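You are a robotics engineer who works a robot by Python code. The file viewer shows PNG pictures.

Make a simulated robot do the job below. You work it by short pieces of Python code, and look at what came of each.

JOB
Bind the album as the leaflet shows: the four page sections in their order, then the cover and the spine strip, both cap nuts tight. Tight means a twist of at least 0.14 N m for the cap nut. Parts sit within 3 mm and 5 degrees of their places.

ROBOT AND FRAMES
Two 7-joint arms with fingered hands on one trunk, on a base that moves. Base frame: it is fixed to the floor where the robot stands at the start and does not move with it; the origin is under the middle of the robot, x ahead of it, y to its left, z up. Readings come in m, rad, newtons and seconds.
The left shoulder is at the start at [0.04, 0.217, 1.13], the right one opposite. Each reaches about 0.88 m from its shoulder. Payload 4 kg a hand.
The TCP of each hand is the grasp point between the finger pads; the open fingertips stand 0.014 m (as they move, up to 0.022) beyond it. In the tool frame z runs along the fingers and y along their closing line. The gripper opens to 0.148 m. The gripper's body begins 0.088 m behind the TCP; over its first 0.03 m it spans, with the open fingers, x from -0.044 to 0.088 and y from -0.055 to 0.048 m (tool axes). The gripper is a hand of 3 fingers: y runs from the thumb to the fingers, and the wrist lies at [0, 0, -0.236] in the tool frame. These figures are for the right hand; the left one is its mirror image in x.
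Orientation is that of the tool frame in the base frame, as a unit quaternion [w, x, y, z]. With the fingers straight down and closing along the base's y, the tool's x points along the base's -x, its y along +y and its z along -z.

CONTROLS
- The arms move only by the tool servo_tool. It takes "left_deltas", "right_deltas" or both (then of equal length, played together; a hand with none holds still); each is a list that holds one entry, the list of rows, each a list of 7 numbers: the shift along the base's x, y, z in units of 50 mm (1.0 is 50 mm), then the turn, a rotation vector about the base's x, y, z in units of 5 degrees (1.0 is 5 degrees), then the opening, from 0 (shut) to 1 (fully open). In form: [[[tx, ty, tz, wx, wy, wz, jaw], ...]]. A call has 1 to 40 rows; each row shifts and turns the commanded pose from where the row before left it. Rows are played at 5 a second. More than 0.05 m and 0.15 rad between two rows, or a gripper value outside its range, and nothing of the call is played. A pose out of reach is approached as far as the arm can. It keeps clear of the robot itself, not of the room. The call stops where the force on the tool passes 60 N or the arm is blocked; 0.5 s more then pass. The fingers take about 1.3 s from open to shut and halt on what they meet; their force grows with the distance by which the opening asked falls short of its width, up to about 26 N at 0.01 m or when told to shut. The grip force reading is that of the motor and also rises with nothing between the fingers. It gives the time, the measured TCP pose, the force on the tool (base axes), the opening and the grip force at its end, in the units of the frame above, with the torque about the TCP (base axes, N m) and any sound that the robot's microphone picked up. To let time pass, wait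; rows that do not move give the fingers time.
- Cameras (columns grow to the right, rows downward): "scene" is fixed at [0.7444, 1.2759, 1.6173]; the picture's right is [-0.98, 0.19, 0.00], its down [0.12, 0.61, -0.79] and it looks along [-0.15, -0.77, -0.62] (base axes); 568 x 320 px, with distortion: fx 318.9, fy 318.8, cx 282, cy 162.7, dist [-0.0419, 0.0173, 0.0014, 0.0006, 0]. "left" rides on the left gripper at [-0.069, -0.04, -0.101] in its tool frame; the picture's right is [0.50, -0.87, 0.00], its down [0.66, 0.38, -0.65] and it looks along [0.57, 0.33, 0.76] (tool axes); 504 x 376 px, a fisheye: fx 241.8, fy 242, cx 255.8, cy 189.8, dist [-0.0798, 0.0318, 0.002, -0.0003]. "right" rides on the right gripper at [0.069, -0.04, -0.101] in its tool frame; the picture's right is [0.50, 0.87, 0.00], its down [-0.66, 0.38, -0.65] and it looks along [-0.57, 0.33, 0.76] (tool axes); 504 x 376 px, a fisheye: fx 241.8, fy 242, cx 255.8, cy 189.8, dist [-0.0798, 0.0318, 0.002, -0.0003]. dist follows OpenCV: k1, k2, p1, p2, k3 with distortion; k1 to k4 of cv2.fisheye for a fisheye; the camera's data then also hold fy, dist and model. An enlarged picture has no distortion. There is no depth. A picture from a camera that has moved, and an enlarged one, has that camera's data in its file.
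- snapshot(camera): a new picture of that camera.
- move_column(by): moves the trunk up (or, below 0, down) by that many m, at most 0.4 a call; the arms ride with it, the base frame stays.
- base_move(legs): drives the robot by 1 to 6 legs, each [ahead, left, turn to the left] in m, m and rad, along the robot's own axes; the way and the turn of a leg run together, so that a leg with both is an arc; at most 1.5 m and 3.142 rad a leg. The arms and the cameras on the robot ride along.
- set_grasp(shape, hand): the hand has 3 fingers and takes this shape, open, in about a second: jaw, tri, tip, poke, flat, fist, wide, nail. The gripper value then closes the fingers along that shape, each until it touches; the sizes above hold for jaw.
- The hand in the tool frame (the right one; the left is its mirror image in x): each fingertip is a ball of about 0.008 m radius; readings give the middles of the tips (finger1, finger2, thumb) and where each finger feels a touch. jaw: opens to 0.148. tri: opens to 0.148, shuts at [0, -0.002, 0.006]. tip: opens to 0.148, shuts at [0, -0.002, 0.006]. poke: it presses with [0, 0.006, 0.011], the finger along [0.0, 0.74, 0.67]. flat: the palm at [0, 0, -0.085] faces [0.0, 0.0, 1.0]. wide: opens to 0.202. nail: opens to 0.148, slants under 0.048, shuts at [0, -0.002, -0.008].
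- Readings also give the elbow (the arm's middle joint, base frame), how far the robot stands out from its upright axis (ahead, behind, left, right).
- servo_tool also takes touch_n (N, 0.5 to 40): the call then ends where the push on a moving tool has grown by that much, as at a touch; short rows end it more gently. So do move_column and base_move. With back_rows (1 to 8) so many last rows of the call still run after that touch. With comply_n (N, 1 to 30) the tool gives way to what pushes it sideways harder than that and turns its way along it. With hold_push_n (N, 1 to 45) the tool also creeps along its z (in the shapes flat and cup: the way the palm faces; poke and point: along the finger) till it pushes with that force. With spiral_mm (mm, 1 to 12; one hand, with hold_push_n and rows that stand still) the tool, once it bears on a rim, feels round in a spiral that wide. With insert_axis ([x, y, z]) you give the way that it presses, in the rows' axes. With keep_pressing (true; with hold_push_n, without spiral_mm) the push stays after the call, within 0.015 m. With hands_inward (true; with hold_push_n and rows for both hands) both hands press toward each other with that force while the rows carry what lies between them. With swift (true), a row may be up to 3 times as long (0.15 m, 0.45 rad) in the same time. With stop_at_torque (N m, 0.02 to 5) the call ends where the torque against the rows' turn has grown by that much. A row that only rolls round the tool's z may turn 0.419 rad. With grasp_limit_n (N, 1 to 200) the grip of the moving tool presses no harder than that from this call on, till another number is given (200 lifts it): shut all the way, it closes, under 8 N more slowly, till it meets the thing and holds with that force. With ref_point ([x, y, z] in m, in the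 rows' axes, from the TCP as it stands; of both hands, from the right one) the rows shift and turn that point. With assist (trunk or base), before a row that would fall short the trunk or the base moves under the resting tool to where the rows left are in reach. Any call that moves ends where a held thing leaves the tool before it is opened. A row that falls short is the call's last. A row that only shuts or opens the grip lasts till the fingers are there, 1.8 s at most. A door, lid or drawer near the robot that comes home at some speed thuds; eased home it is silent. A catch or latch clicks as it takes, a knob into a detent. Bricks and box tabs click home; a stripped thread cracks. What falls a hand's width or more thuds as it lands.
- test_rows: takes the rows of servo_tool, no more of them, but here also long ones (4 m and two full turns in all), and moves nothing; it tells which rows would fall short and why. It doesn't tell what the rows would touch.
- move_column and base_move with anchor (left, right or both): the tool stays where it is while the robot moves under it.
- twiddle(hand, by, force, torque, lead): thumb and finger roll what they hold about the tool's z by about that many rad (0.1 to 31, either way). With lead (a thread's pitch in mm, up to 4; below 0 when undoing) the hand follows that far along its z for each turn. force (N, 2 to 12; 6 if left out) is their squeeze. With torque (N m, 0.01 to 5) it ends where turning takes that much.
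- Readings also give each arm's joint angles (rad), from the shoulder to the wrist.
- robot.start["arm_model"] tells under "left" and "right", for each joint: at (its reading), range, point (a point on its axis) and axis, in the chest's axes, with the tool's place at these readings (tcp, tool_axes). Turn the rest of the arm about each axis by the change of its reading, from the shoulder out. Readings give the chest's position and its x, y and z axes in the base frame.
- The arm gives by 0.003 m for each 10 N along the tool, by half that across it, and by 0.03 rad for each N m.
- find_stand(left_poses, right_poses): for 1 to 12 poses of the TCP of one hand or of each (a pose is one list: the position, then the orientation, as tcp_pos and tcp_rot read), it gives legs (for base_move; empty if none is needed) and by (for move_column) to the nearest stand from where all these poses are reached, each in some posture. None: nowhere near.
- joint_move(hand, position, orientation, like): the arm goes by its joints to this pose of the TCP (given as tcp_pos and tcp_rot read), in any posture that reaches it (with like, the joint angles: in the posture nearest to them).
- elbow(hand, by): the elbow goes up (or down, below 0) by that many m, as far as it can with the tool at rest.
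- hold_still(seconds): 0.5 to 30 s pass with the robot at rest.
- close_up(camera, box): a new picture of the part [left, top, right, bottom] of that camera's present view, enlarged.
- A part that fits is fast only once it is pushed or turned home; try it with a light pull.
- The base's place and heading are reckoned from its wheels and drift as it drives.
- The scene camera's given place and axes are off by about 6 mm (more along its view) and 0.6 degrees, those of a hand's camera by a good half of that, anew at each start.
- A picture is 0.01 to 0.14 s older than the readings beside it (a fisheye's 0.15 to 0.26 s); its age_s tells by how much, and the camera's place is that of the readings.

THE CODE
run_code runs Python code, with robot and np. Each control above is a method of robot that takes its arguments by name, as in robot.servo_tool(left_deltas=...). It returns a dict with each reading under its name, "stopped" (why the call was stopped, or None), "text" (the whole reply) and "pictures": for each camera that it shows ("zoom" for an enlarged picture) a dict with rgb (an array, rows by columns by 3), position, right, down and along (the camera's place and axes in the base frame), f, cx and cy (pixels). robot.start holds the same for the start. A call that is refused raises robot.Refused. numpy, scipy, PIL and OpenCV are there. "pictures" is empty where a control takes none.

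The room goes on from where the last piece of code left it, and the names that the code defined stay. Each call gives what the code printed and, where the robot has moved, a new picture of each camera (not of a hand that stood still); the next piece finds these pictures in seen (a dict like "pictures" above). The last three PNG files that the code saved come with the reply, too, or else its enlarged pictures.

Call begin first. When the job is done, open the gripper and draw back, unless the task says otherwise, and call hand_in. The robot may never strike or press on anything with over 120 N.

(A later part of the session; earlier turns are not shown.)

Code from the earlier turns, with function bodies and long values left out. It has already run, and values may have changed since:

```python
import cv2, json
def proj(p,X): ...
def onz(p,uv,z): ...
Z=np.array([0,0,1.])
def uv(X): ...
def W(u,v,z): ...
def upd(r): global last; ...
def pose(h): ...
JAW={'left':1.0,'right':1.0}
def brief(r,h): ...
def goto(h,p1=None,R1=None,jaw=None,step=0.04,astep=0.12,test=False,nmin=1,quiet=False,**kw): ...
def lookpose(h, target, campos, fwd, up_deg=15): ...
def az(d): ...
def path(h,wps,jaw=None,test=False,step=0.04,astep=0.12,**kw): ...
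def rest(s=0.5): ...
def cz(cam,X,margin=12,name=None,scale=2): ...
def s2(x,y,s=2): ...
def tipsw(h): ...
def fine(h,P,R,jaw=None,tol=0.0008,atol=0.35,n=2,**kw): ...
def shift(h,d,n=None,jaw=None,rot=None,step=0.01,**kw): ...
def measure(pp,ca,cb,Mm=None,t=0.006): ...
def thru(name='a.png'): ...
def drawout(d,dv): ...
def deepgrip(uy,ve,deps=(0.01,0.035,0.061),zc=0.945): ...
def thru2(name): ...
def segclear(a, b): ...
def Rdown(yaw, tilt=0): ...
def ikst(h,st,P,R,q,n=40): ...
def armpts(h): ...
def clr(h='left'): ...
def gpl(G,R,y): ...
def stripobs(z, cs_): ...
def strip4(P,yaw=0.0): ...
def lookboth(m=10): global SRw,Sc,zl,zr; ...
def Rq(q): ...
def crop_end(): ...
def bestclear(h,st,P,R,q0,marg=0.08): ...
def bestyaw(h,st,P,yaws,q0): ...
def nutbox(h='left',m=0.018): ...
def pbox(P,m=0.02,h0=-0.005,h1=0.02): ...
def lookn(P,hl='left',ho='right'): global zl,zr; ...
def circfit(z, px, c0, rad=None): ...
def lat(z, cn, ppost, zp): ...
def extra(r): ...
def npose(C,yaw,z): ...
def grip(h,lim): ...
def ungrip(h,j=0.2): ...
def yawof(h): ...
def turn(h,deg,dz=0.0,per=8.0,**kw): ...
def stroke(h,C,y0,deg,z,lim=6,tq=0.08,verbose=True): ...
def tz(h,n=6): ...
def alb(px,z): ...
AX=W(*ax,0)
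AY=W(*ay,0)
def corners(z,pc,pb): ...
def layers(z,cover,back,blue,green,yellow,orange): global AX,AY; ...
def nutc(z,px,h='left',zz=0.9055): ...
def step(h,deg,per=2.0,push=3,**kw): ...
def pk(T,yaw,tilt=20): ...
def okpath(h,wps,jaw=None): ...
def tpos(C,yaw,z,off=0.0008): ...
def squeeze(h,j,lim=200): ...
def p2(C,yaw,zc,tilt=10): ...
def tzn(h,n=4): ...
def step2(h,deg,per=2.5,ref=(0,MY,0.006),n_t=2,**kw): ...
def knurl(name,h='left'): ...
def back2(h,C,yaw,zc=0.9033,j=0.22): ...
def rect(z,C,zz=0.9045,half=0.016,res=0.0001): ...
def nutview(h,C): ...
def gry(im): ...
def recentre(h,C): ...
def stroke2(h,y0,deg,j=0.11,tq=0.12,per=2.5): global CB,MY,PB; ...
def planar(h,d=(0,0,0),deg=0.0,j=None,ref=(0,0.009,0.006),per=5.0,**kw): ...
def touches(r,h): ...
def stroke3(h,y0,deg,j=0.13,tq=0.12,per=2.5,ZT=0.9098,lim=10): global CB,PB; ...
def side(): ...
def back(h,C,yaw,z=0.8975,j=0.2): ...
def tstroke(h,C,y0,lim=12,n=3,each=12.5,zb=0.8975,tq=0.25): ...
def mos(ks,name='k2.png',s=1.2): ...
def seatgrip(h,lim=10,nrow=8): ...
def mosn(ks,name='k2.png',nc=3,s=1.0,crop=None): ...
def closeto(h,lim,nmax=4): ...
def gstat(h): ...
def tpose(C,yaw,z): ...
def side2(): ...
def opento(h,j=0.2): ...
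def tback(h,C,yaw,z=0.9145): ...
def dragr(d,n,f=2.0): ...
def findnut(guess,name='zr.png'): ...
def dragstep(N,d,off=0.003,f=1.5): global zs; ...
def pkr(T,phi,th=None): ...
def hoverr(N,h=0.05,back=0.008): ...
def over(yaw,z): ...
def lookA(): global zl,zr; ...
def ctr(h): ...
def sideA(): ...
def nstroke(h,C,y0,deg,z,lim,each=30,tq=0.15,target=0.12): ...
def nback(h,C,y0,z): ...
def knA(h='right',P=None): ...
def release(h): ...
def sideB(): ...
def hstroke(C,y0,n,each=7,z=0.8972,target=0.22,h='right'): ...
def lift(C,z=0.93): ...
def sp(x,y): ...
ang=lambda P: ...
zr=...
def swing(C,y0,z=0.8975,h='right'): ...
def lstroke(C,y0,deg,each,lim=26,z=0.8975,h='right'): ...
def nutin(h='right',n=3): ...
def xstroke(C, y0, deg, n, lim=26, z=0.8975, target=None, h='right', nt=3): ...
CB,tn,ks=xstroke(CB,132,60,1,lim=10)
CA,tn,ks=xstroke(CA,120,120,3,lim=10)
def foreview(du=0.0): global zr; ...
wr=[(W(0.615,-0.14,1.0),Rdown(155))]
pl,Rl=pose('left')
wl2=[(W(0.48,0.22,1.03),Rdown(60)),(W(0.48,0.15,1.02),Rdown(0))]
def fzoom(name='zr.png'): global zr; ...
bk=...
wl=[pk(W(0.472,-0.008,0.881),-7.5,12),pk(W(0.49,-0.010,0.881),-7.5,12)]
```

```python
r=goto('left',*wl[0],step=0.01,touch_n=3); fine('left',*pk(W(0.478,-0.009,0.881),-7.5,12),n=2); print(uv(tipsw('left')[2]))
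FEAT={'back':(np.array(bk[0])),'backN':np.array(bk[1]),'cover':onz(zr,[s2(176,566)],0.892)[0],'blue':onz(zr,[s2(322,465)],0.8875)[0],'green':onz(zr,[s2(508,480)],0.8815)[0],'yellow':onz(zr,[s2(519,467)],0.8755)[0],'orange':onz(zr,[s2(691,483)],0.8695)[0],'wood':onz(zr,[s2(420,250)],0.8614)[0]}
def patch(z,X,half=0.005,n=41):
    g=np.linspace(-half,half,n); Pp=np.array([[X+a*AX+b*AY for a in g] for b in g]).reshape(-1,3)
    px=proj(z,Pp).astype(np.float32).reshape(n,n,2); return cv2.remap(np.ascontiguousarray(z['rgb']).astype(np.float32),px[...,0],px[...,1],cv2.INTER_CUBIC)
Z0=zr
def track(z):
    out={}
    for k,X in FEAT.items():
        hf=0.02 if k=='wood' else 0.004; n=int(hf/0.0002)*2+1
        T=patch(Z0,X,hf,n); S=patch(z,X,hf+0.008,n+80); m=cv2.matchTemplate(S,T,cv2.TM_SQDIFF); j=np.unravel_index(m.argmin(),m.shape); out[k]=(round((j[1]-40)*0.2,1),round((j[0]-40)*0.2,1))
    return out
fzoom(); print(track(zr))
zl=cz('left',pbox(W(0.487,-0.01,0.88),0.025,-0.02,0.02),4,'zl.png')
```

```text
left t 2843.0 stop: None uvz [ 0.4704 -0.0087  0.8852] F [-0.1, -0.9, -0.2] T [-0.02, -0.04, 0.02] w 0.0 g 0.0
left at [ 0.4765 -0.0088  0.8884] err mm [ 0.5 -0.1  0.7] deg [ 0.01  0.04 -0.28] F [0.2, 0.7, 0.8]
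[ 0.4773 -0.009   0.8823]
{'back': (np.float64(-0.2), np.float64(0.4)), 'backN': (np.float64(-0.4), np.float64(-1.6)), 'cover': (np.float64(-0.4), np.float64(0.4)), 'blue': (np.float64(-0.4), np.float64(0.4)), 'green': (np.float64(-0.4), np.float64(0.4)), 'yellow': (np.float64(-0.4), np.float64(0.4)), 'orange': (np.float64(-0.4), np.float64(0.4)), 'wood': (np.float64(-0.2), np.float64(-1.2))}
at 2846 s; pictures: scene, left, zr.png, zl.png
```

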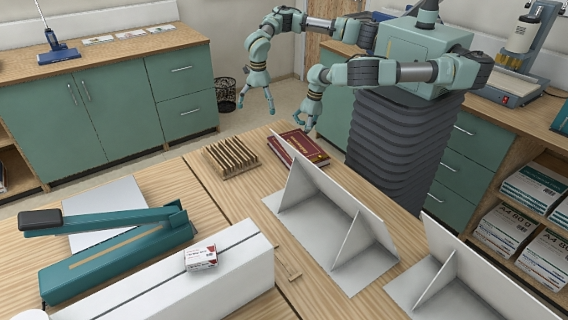

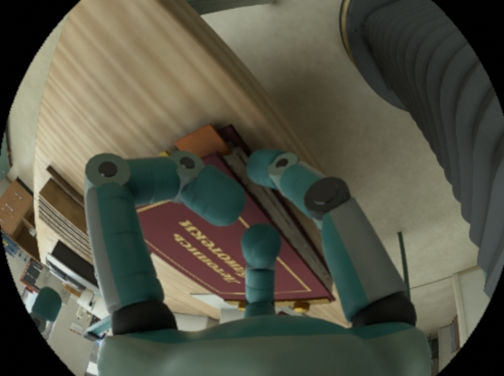

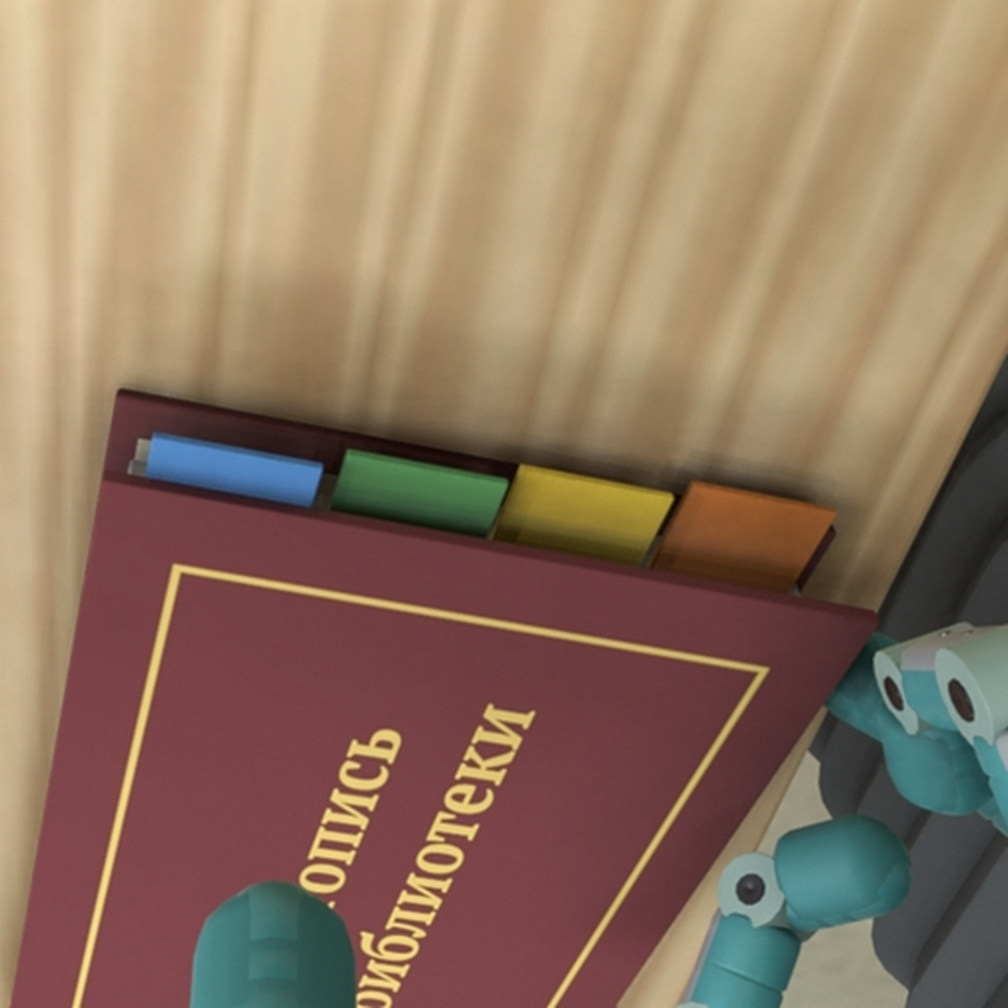

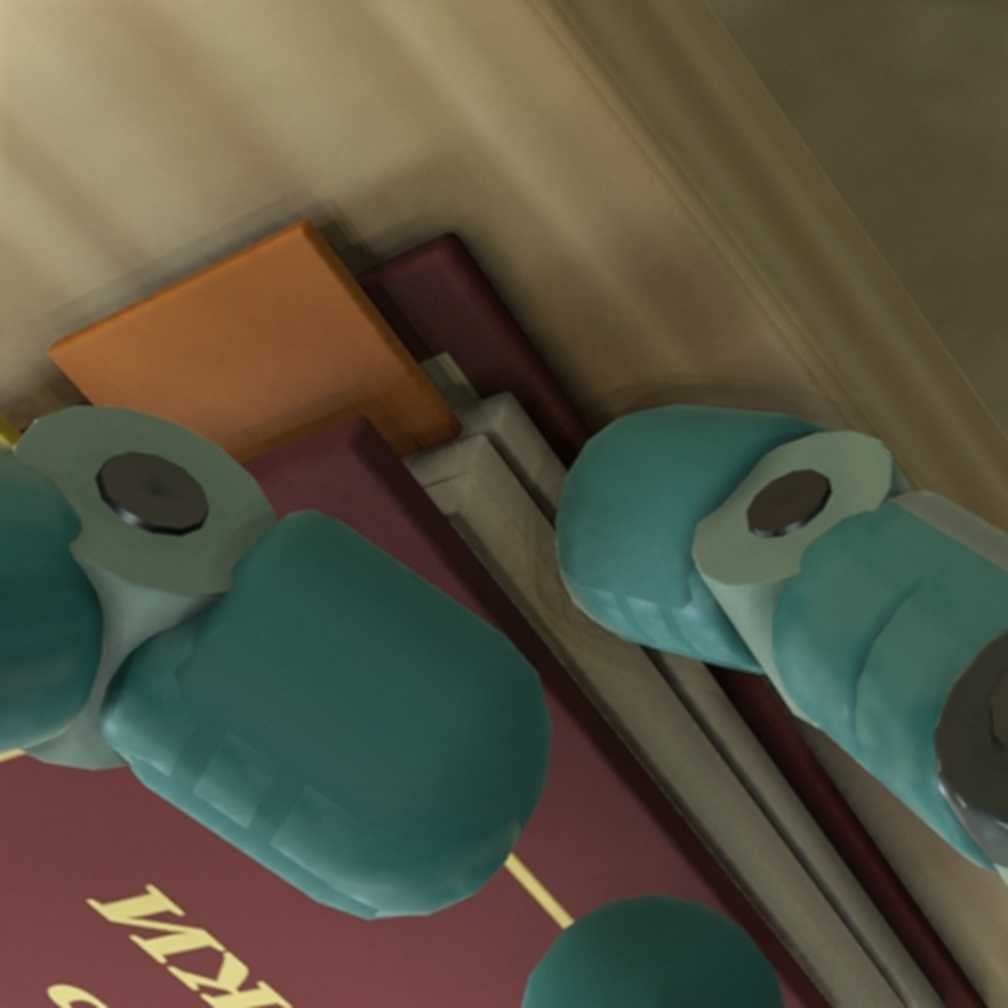

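```python
def tr():
    fzoom(None); t=track(zr); w=t['wood'][0]; return {k:round(float(v[0]-w),1) for k,v in t.items() if k not in('wood','backN')}
shift('left',0.004*az(-7.5)-0.0005*Z,n=3)
for i in range(9):
    r=upd(robot.servo_tool(left_deltas=[[[*map(float,0.0006*az(-7.5)/0.05),0,0,0,0.0]]*2])); r=rest()
    t=tr(); print(uv(tipsw('left')[2]).round(4),uv(r['left_mean force']).round(1),touches(r,'left')[2],t)
    if t['blue']-t['back']>1.7 or t['back']>1.2 or t['cover']-t['back']>2.0: break
fzoom(); zl=cz('left',pbox(W(0.487,-0.01,0.88),0.025,-0.02,0.02),4,'zl.png')
```

```text
left t 2846.9 stop: None uvz [ 0.4808 -0.0087  0.8875] F [0.1, 0.0, -1.2] T [0.02, 0.03, 0.0] w 0.0 g 0.0
[ 0.4827 -0.0094  0.8806] [ 0.2 -0.2  0.4] None {'back': -0.4, 'cover': -0.6, 'blue': -0.6, 'green': -0.6, 'yellow': -0.6, 'orange': -0.6}
[ 0.4833 -0.0098  0.8809] [-0.1 -0.1  0.2] None {'back': -0.4, 'cover': -0.4, 'blue': -0.4, 'green': -0.6, 'yellow': -0.6, 'orange': -0.6}
[ 0.4847 -0.01    0.8801] [-0.5 -0.3 -0.1] None {'back': -0.2, 'cover': -0.2, 'blue': -0.2, 'green': -0.4, 'yellow': -0.4, 'orange': -0.6}
[ 0.4848 -0.01    0.8803] [-0.9 -0.  -0.4] [0.1, 5.8, 8.1] {'back': 0.0, 'cover': 0.2, 'blue': 0.2, 'green': 0.0, 'yellow': 0.0, 'orange': 0.0}
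[ 0.4863 -0.0098  0.8807] [-1.7 -0.1  0. ] [0.2, 5.9, 7.9] {'back': 0.0, 'cover': 1.0, 'blue': 1.0, 'green': 0.4, 'yellow': 0.2, 'orange': 0.2}
[ 0.4879 -0.0107  0.8826] [-1.6 -0.4 -0.2] [-0.1, 5.8, 9.0] {'back': 0.8, 'cover': 3.6, 'blue': 3.8, 'green': 1.0, 'yellow': 0.8, 'orange': 0.6}
at 2854 s; pictures: scene, left, zr.png, zl.png
```

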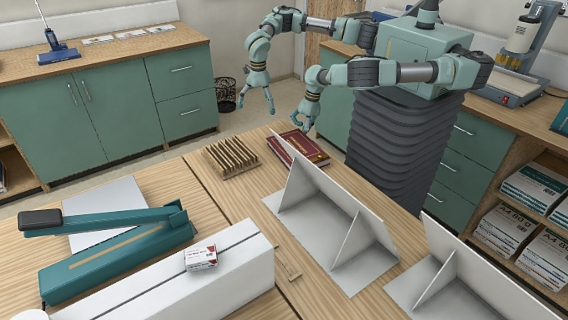

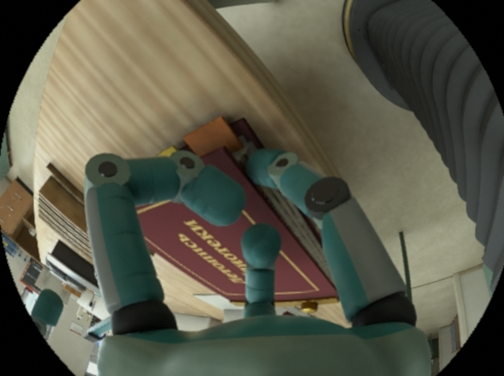

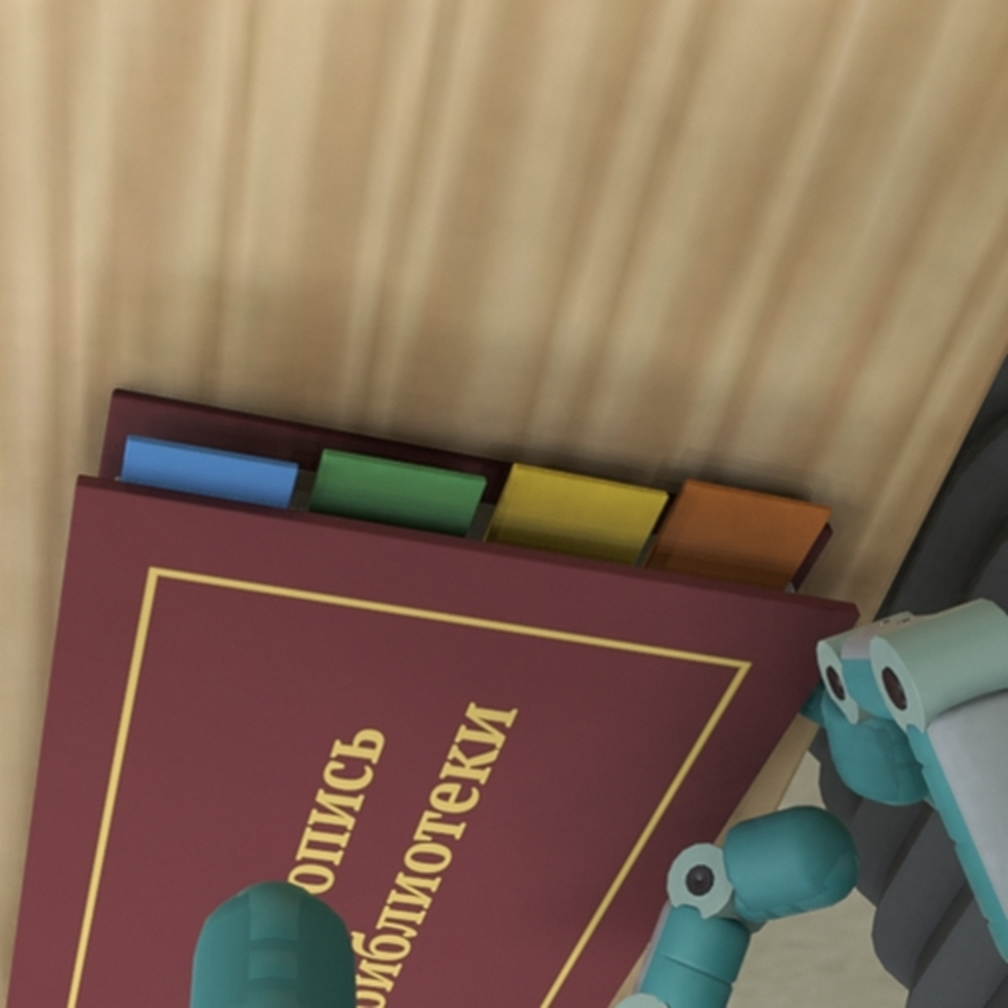

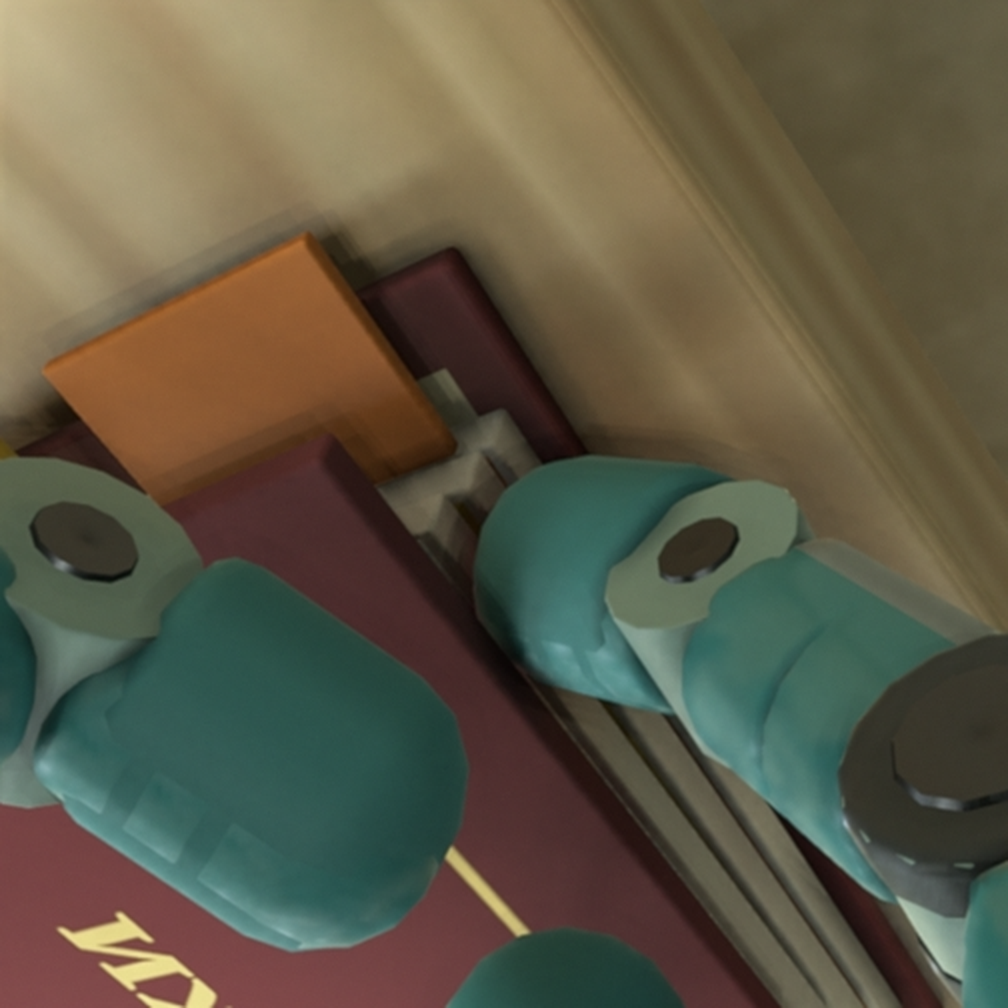

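```python
shift('left',-0.014*az(-7.5),n=4); shift('left',[0,0,0.06],n=4); rest()
fzoom(); print(tr())
```

```text
left t 2855.2 stop: None uvz [ 0.4739 -0.0083  0.8875] F [-0.4, 0.3, -0.1] T [0.02, 0.0, -0.05] w 0.0 g 0.1
left t 2856.5 stop: None uvz [ 0.4743 -0.0064  0.9478] F [-0.1, 0.2, 0.6] T [-0.02, -0.01, 0.03] w 0.0 g 0.1
{'back': 0.4, 'cover': 3.0, 'blue': 3.2, 'green': 0.6, 'yellow': 0.2, 'orange': 0.2}
at 2857 s; pictures: scene, left, zr.png
```

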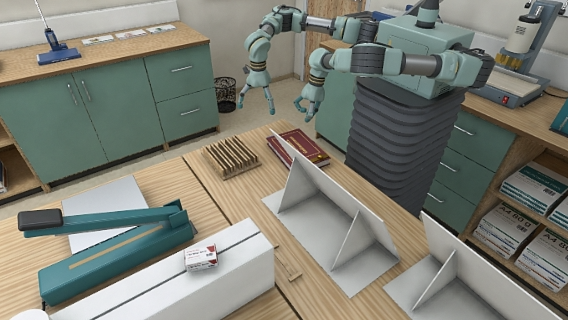

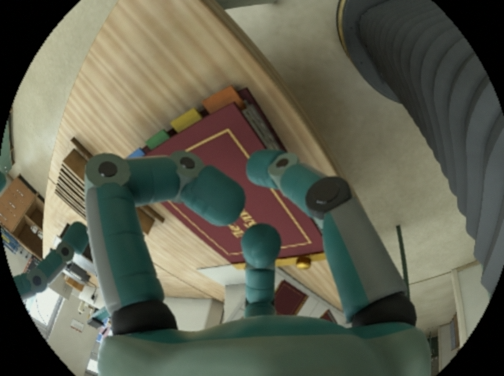

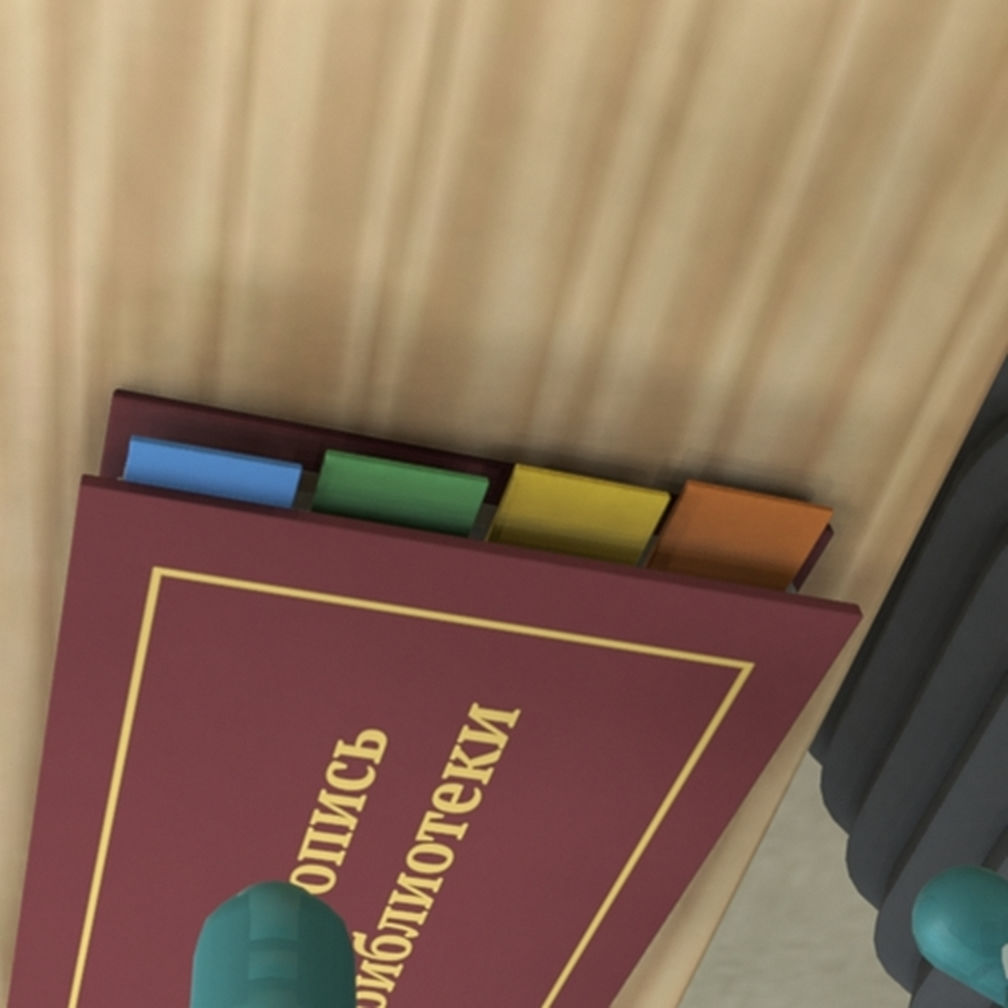

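```python
cv,bk=layers(zr,[(79,483),(862,614)],[(113,396),(833,532)],[(129,439),(302,467)],[(325,454),(489,481)],[(514,468),(670,495)],[(686,483),(832,511)])
print(uv(bk))
```

```text
cover [[0.644, -0.0557, 0.892], [0.4905, -0.0377, 0.892]] len 0.1545 yaw -6.71 back len 0.1541 yaw -7.58
cover off 3.1 -0.2
blue off 1.3 -8.8 w 32.0
green off 1.6 -8.7 w 32.1
yellow off 0.7 -8.7 w 32.3
orange off 0.6 -7.8 w 32.1
[[ 0.6405 -0.0562  0.8645]
 [ 0.4878 -0.0359  0.8645]]
at 2857 s; pictures: none, as the robot has not moved
```

```python
r=upd(robot.set_grasp(shape='poke',hand='right')); JAW['right']=0.0
upd(robot.servo_tool(right_deltas=[[[0,0,0,0,0,0,0.0]]*3]))
wr=[pk(W(0.665,-0.06,0.97),172.5,12),pk(W(0.665,-0.031,0.93),172.5,12),pk(W(0.665,-0.031,0.892),172.5,12)]
if okpath('right',wr):
    r=path('right',wr[:2],step=0.02,astep=0.08); r=goto('right',*wr[2],step=0.008,touch_n=3); fine('right',*wr[2]); print(uv(tipsw('right')[2]))
def lz(name='zl.png'):
    global zl
    zl=cz('left',pbox(W(0.50,-0.04,0.878),0.028,-0.016,0.016),4,name)
lz(); zr=cz('right',pbox(W(0.645,-0.04,0.885),0.025,-0.02,0.015),4,'zr.png')
```

```text
right t 2862.1 stop: None uvz [ 0.6657 -0.0318  0.9391] F [-0.7, -0.2, 0.7] T [0.01, 0.02, 0.01] w 0.0 g 0.0
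   q [1.602, 0.567, -1.829, 1.255, -1.887, 1.799, 0.234] elbow [ 0.4787 -0.1839  1.2298]
right t 2864.3 stop: None uvz [ 0.6688 -0.0314  0.8974] F [0.1, -0.2, 0.1] T [0.01, 0.0, 0.05] w 0.0 g 0.1
right at [ 0.6668 -0.0316  0.8991] err mm [-0.3 -0.4  0.4] deg [ 0.1   0.01 -0.13] F [0.3, 0.7, -0.1]
[ 0.6659 -0.0313  0.8928]
at 2867 s; pictures: scene, right, zl.png, zr.png
```

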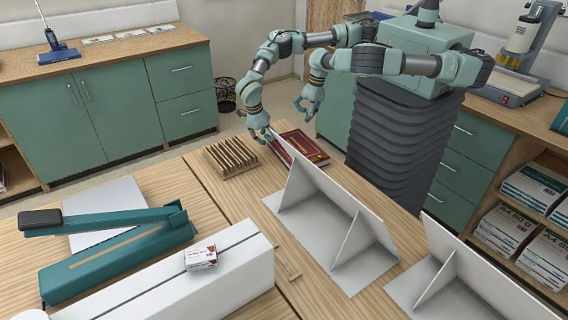

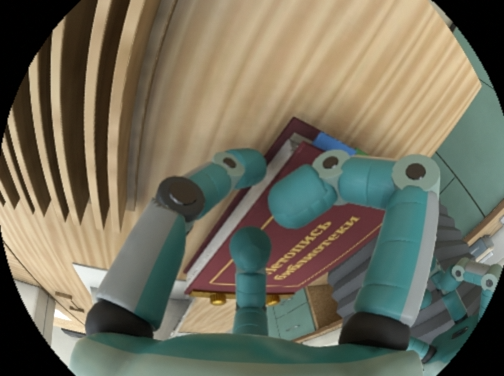

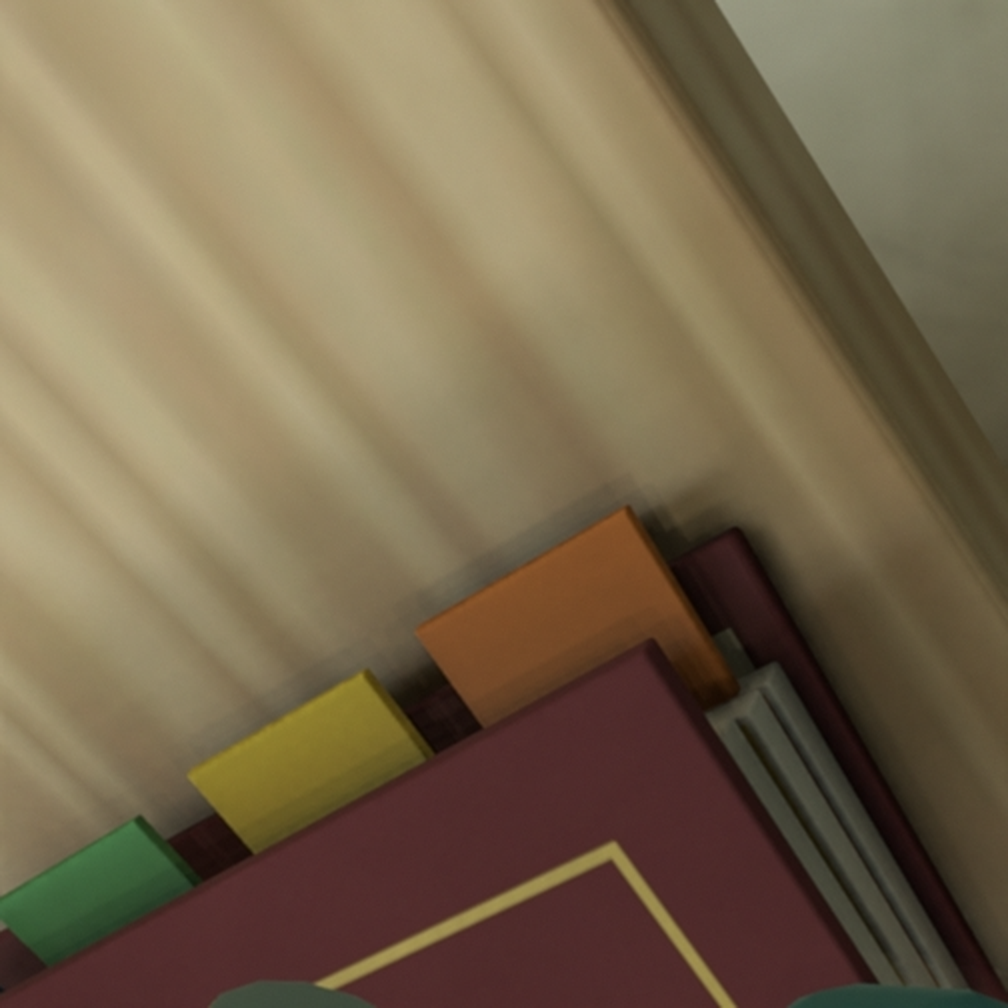

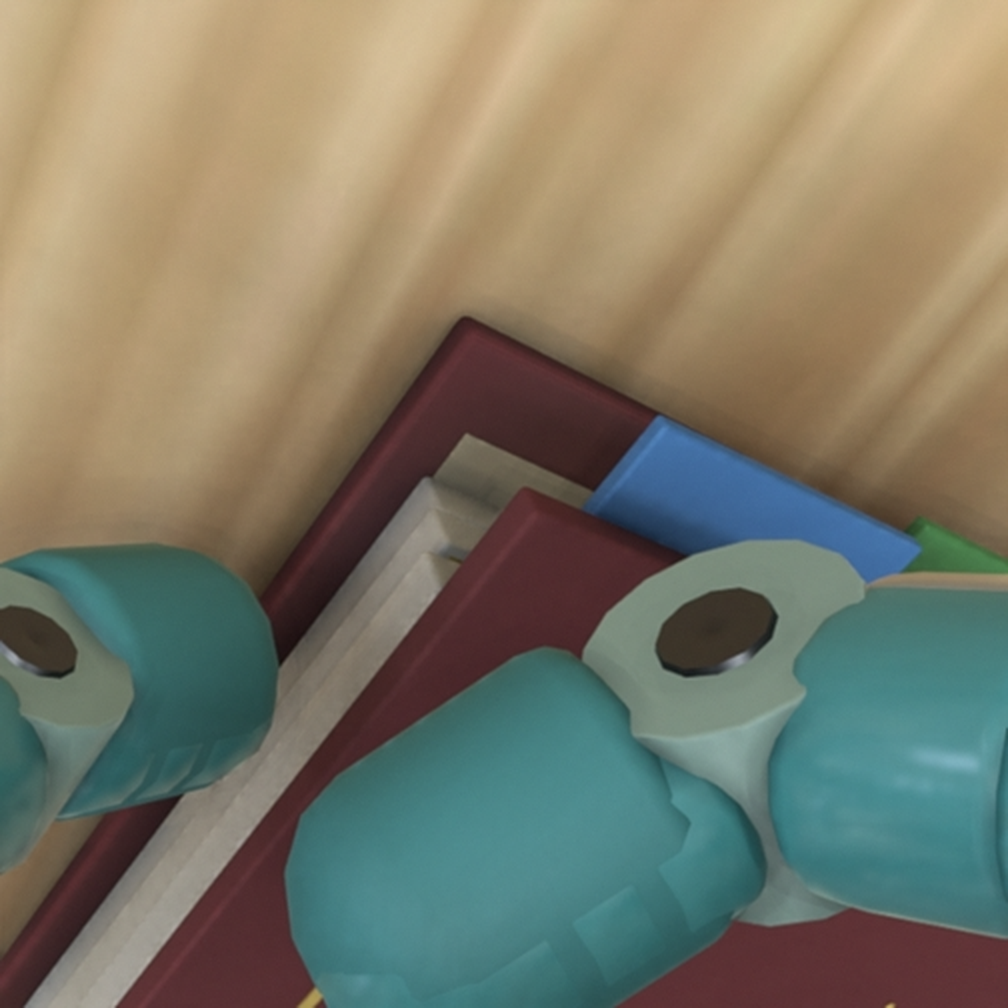

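```python
Z0=zl
FEAT={'back':onz(zl,[s2(735,532)],0.8645)[0],'cover':onz(zl,[s2(613,847)],0.892)[0],'orange':onz(zl,[s2(418,632)],0.8695)[0],'yellow':onz(zl,[s2(190,775)],0.8755)[0],'green':onz(zl,[s2(137,820)],0.8815)[0]}
def trl():
    lz(None); t=track(zl); return {k:round(float(v[0]-t['back'][0]),1) for k,v in t.items() if k!='back'},float(t['back'][0])
shift('right',0.007*az(172.5),n=4); rest(); print(trl())
for i in range(12):
    r=upd(robot.servo_tool(right_deltas=[[[*map(float,0.0003*az(172.5)/0.05),0,0,0,0.0]]*2])); r=rest(1.0)
    t,b=trl(); print(uv(tipsw('right')[2]).round(4),uv(r['right_mean force']).round(1),touches(r,'right')[2],t,b)
    if t['cover']<-1.1: break
shift('right',-0.012*az(172.5),n=4); rest(); print(trl()); lz()
```

```text
right t 2867.7 stop: None uvz [ 0.6599 -0.0309  0.8991] F [-0.3, 0.3, 0.8] T [-0.03, 0.01, 0.0] w 0.0 g 0.0
({'cover': 0.0, 'orange': 0.0, 'yellow': 0.0, 'green': 0.0}, 0.0)
[ 0.6588 -0.0299  0.8929] [-0.1  0.3 -0.2] None {'cover': 0.0, 'orange': 0.0, 'yellow': 0.2, 'green': -0.2} 0.0
[ 0.6591 -0.0296  0.8931] [ 0.  -0.1  0.2] None {'cover': 0.0, 'orange': 0.0, 'yellow': 0.0, 'green': 0.0} 0.0
[ 0.6591 -0.0295  0.8931] [0. 0. 0.] None {'cover': 0.2, 'orange': 0.2, 'yellow': 0.2, 'green': 0.2} -0.2
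[ 0.6549 -0.0292  0.8925] [-0.1  0.   0.1] None {'cover': 0.0, 'orange': 0.0, 'yellow': 0.0, 'green': 0.0} 0.0
[ 0.6559 -0.0284  0.8934] [ 0.4  0.3 -0.4] None {'cover': 0.0, 'orange': 0.0, 'yellow': 0.0, 'green': 0.0} 0.0
[ 0.6559 -0.0284  0.8933] [0.1 0.1 0.1] None {'cover': 0.2, 'orange': 0.2, 'yellow': 0.0, 'green': 0.2} -0.2
[ 0.6538 -0.0293  0.8947] [ 0.6  0.3 -0.2] [0.1, 5.6, 10.2] {'cover': -0.2, 'orange': 0.0, 'yellow': 0.0, 'green': 0.0} 0.0
[ 0.6541 -0.0301  0.8921] [ 0.3 -0.   0.3] None {'cover': 0.0, 'orange': 0.2, 'yellow': 0.0, 'green': 0.2} -0.2
[ 0.6507 -0.0298  0.8934] [ 1.  -0.5  0. ] [-0.3, 5.9, 8.7] {'cover': -1.0, 'orange': -0.2, 'yellow': -0.2, 'green': -0.4} 0.0
[ 0.6521 -0.0297  0.8957] [ 1.2 -0.3  0.1] [0.0, 5.8, 8.3] {'cover': -1.4, 'orange': -0.2, 'yellow': -0.2, 'green': -0.4} -0.2
right t 2886.1 stop: None uvz [ 0.6656 -0.0312  0.8982] F [0.1, -0.7, 0.5] T [-0.02, 0.0, -0.02] w 0.0 g 0.2
({'cover': -1.0, 'orange': -0.2, 'yellow': -0.2, 'green': -0.2}, -0.2)
at 2887 s; pictures: scene, zl.png
```

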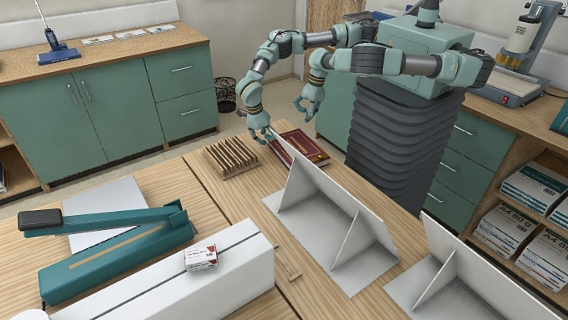

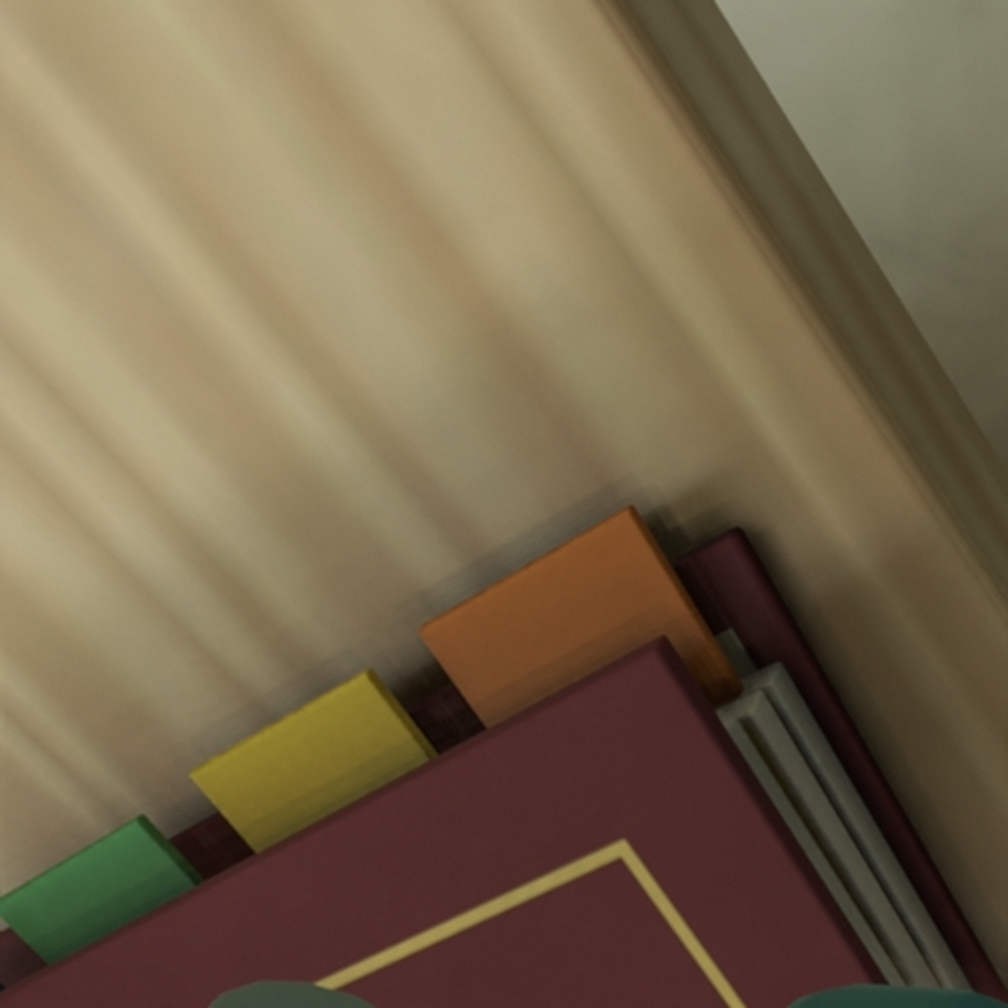

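```python
print(JAW, CA, CB, uv(CA), uv(CB))
```

```text
{'left': 0.0, 'right': 0.0} [0.4374 0.3768 0.    ] [0.5138 0.3987 0.    ] [0.5507 0.1731 0.    ] [0.6296 0.1629 0.    ]
at 2887 s; pictures: none, as the robot has not moved
```

```python
r=rest()
for h in ('left','right'):
    print(h,uv(pose(h)[0]),yawof(h),r[h+'_shape'],r[h+'_force'])
p,R=pose('right')
r=goto('right',np.r_[p[:2],1.0],R,step=0.02)
p,R=pose('left')
wps=[(np.r_[p[:2],0.99],R),(W(0.48,0.15,1.02),Rdown(0)),(W(0.48,0.22,1.03),Rdown(60)),(W(0.48,0.27,1.05),Rdown(130)),(W(0.48,0.33,1.08),Rdown(130))]
print(okpath('left',wps))
```

```text
left [ 0.4746 -0.0072  0.9489] -7.777863025599791 poke [0.9, 0.6, -0.2]
right [ 0.6659 -0.0305  0.8997] 172.39508571039298 poke [-0.1, 0.1, 0.2]
right t 2888.9 stop: None uvz [ 0.6639 -0.0304  1.0004] F [0.4, 0.8, 0.7] T [0.01, -0.01, 0.03] w 0.0 g 0.2
True
at 2889 s; pictures: scene, right
```

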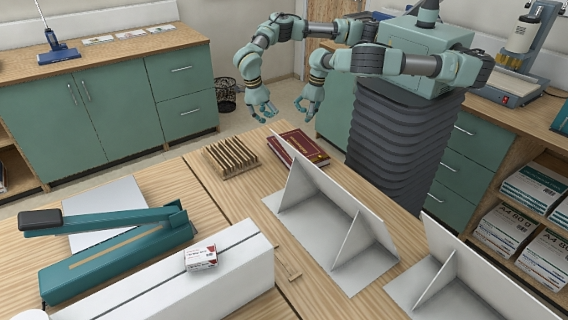

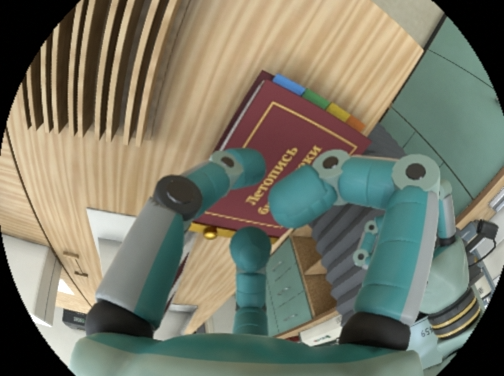

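```python
r=path('left',wps)
```

```text
left t 2895.4 stop: None uvz [0.476  0.3281 1.078 ] F [-0.3, -0.2, -0.6] T [0.0, 0.0, -0.02] w 0.0 g 0.1
   q [1.829, 0.62, -1.566, 2.232, -1.922, 1.901, 0.12] elbow [0.4511 0.6068 1.311 ]
   off by [-0.004  -0.0019 -0.002 ] 0.2 deg
at 2895 s; pictures: scene, left
```

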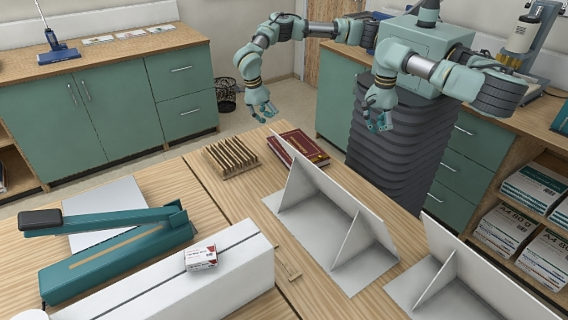

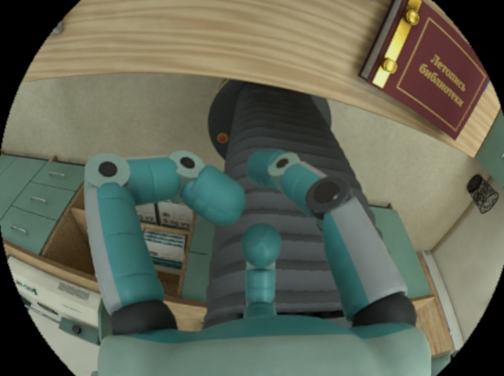

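```python
r=upd(robot.set_grasp(shape='jaw',hand='left')); JAW['left']=1.0
PL,RL=lookpose('left',W(0.555,0.172,0.905),W(0.466,0.459,0.965),Z,15)
print(uv(PL))
wps=[(W(0.47,0.38,1.08),Rdown(210)),(np.r_[PL[:2],PL[2]+0.04],RL),(PL,RL)]
if okpath('left',wps,jaw=0.95): r=path('left',wps,jaw=0.95)
r=upd(robot.set_grasp(shape='nail',hand='right')); JAW['right']=1.0
opento('right',0.21); r=opento('right',0.21); brief(r,'right')
z=cz('left',pbox(W(0.59,0.168,0.9),0.06,-0.02,0.02),4,'o.png')
```

```text
[0.5023 0.3365 0.9681]
left t 2902.0 stop: None uvz [0.5054 0.3389 0.9704] F [-0.7, 0.3, 0.0] T [-0.01, -0.01, -0.03] w 0.1384 g 0.0
   q [0.789, 1.148, -1.054, 2.274, -1.862, 0.829, 1.511] elbow [0.2769 0.7408 1.117 ]
   off by [0.0031 0.0025 0.0023] 0.2 deg
right t 2908.8 stop: None uvz [ 0.6638 -0.031   0.9996] F [0.9, 0.6, 0.0] T [0.01, -0.01, 0.0] w 0.0313 g 0.0
at 2909 s; pictures: scene, right, left, o.png
```

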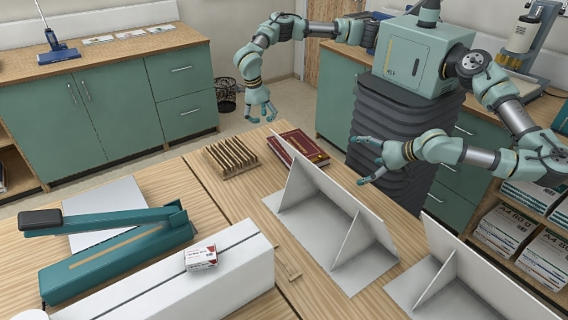

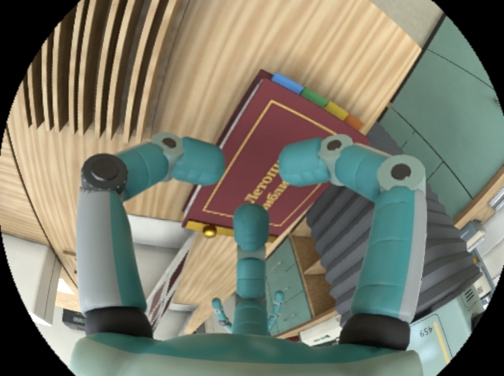

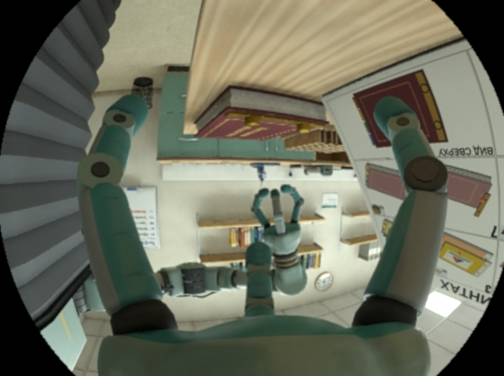

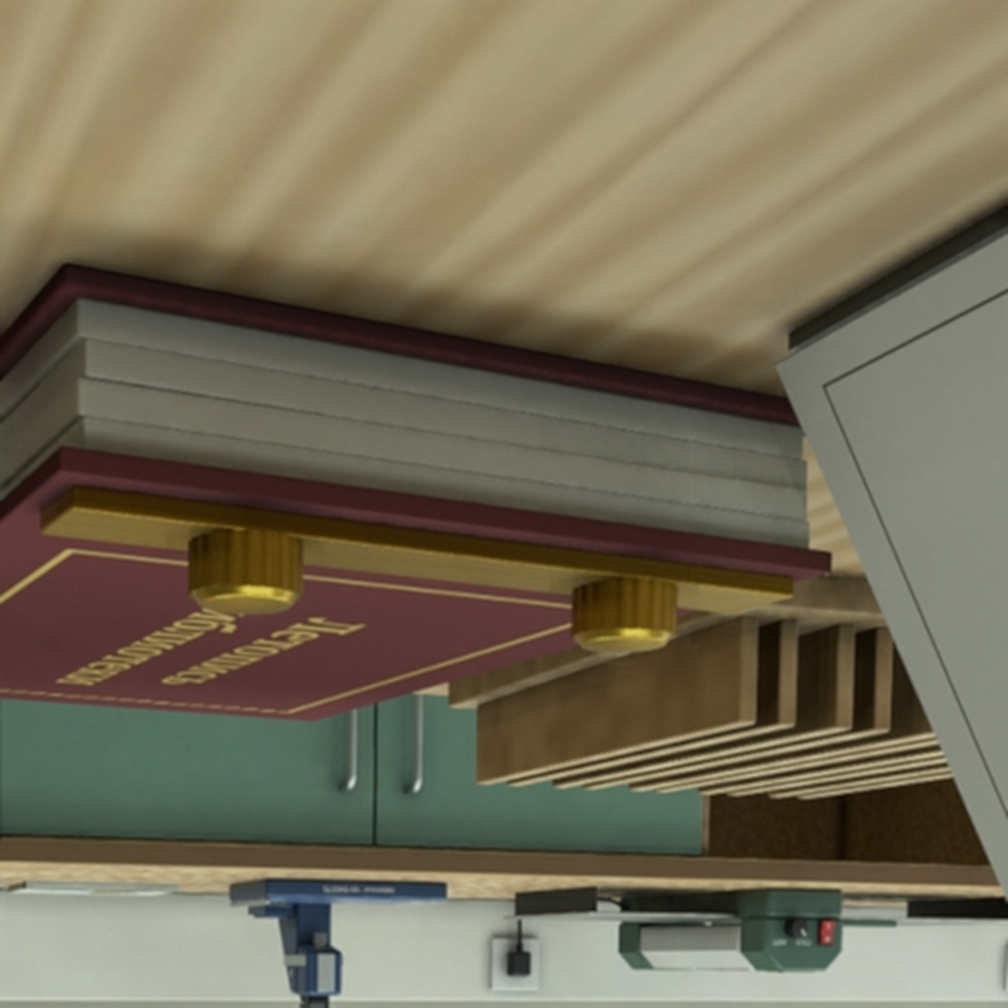

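```python
wps=[npose(CA,180,0.99),npose(CA,215,0.96),npose(CA,250,0.94),npose(CA,250,0.917)]
if okpath('right',wps): r=path('right',wps,step=0.025)
fine('right',*npose(CA,250,0.915))
P=CA.copy(); P[2]=0.9058
z=cz('right',pbox(P,0.02,0.002,0.010),4,'o.png')
```

```text
right t 2914.0 stop: None uvz [0.5508 0.1727 0.9173] F [0.2, -0.8, 0.1] T [0.0, -0.03, 0.02] w 0.0313 g 0.1
   q [1.63, 0.298, -1.899, 1.848, -2.042, 1.496, -0.101] elbow [ 0.5113 -0.0931  1.2422]
right at [0.551  0.1721 0.9151] err mm [0.7 0.1 0.1] deg [ 0.13  0.32 -0.32] F [-0.3, 0.3, 0.1]
at 2917 s; pictures: scene, right, o.png
```

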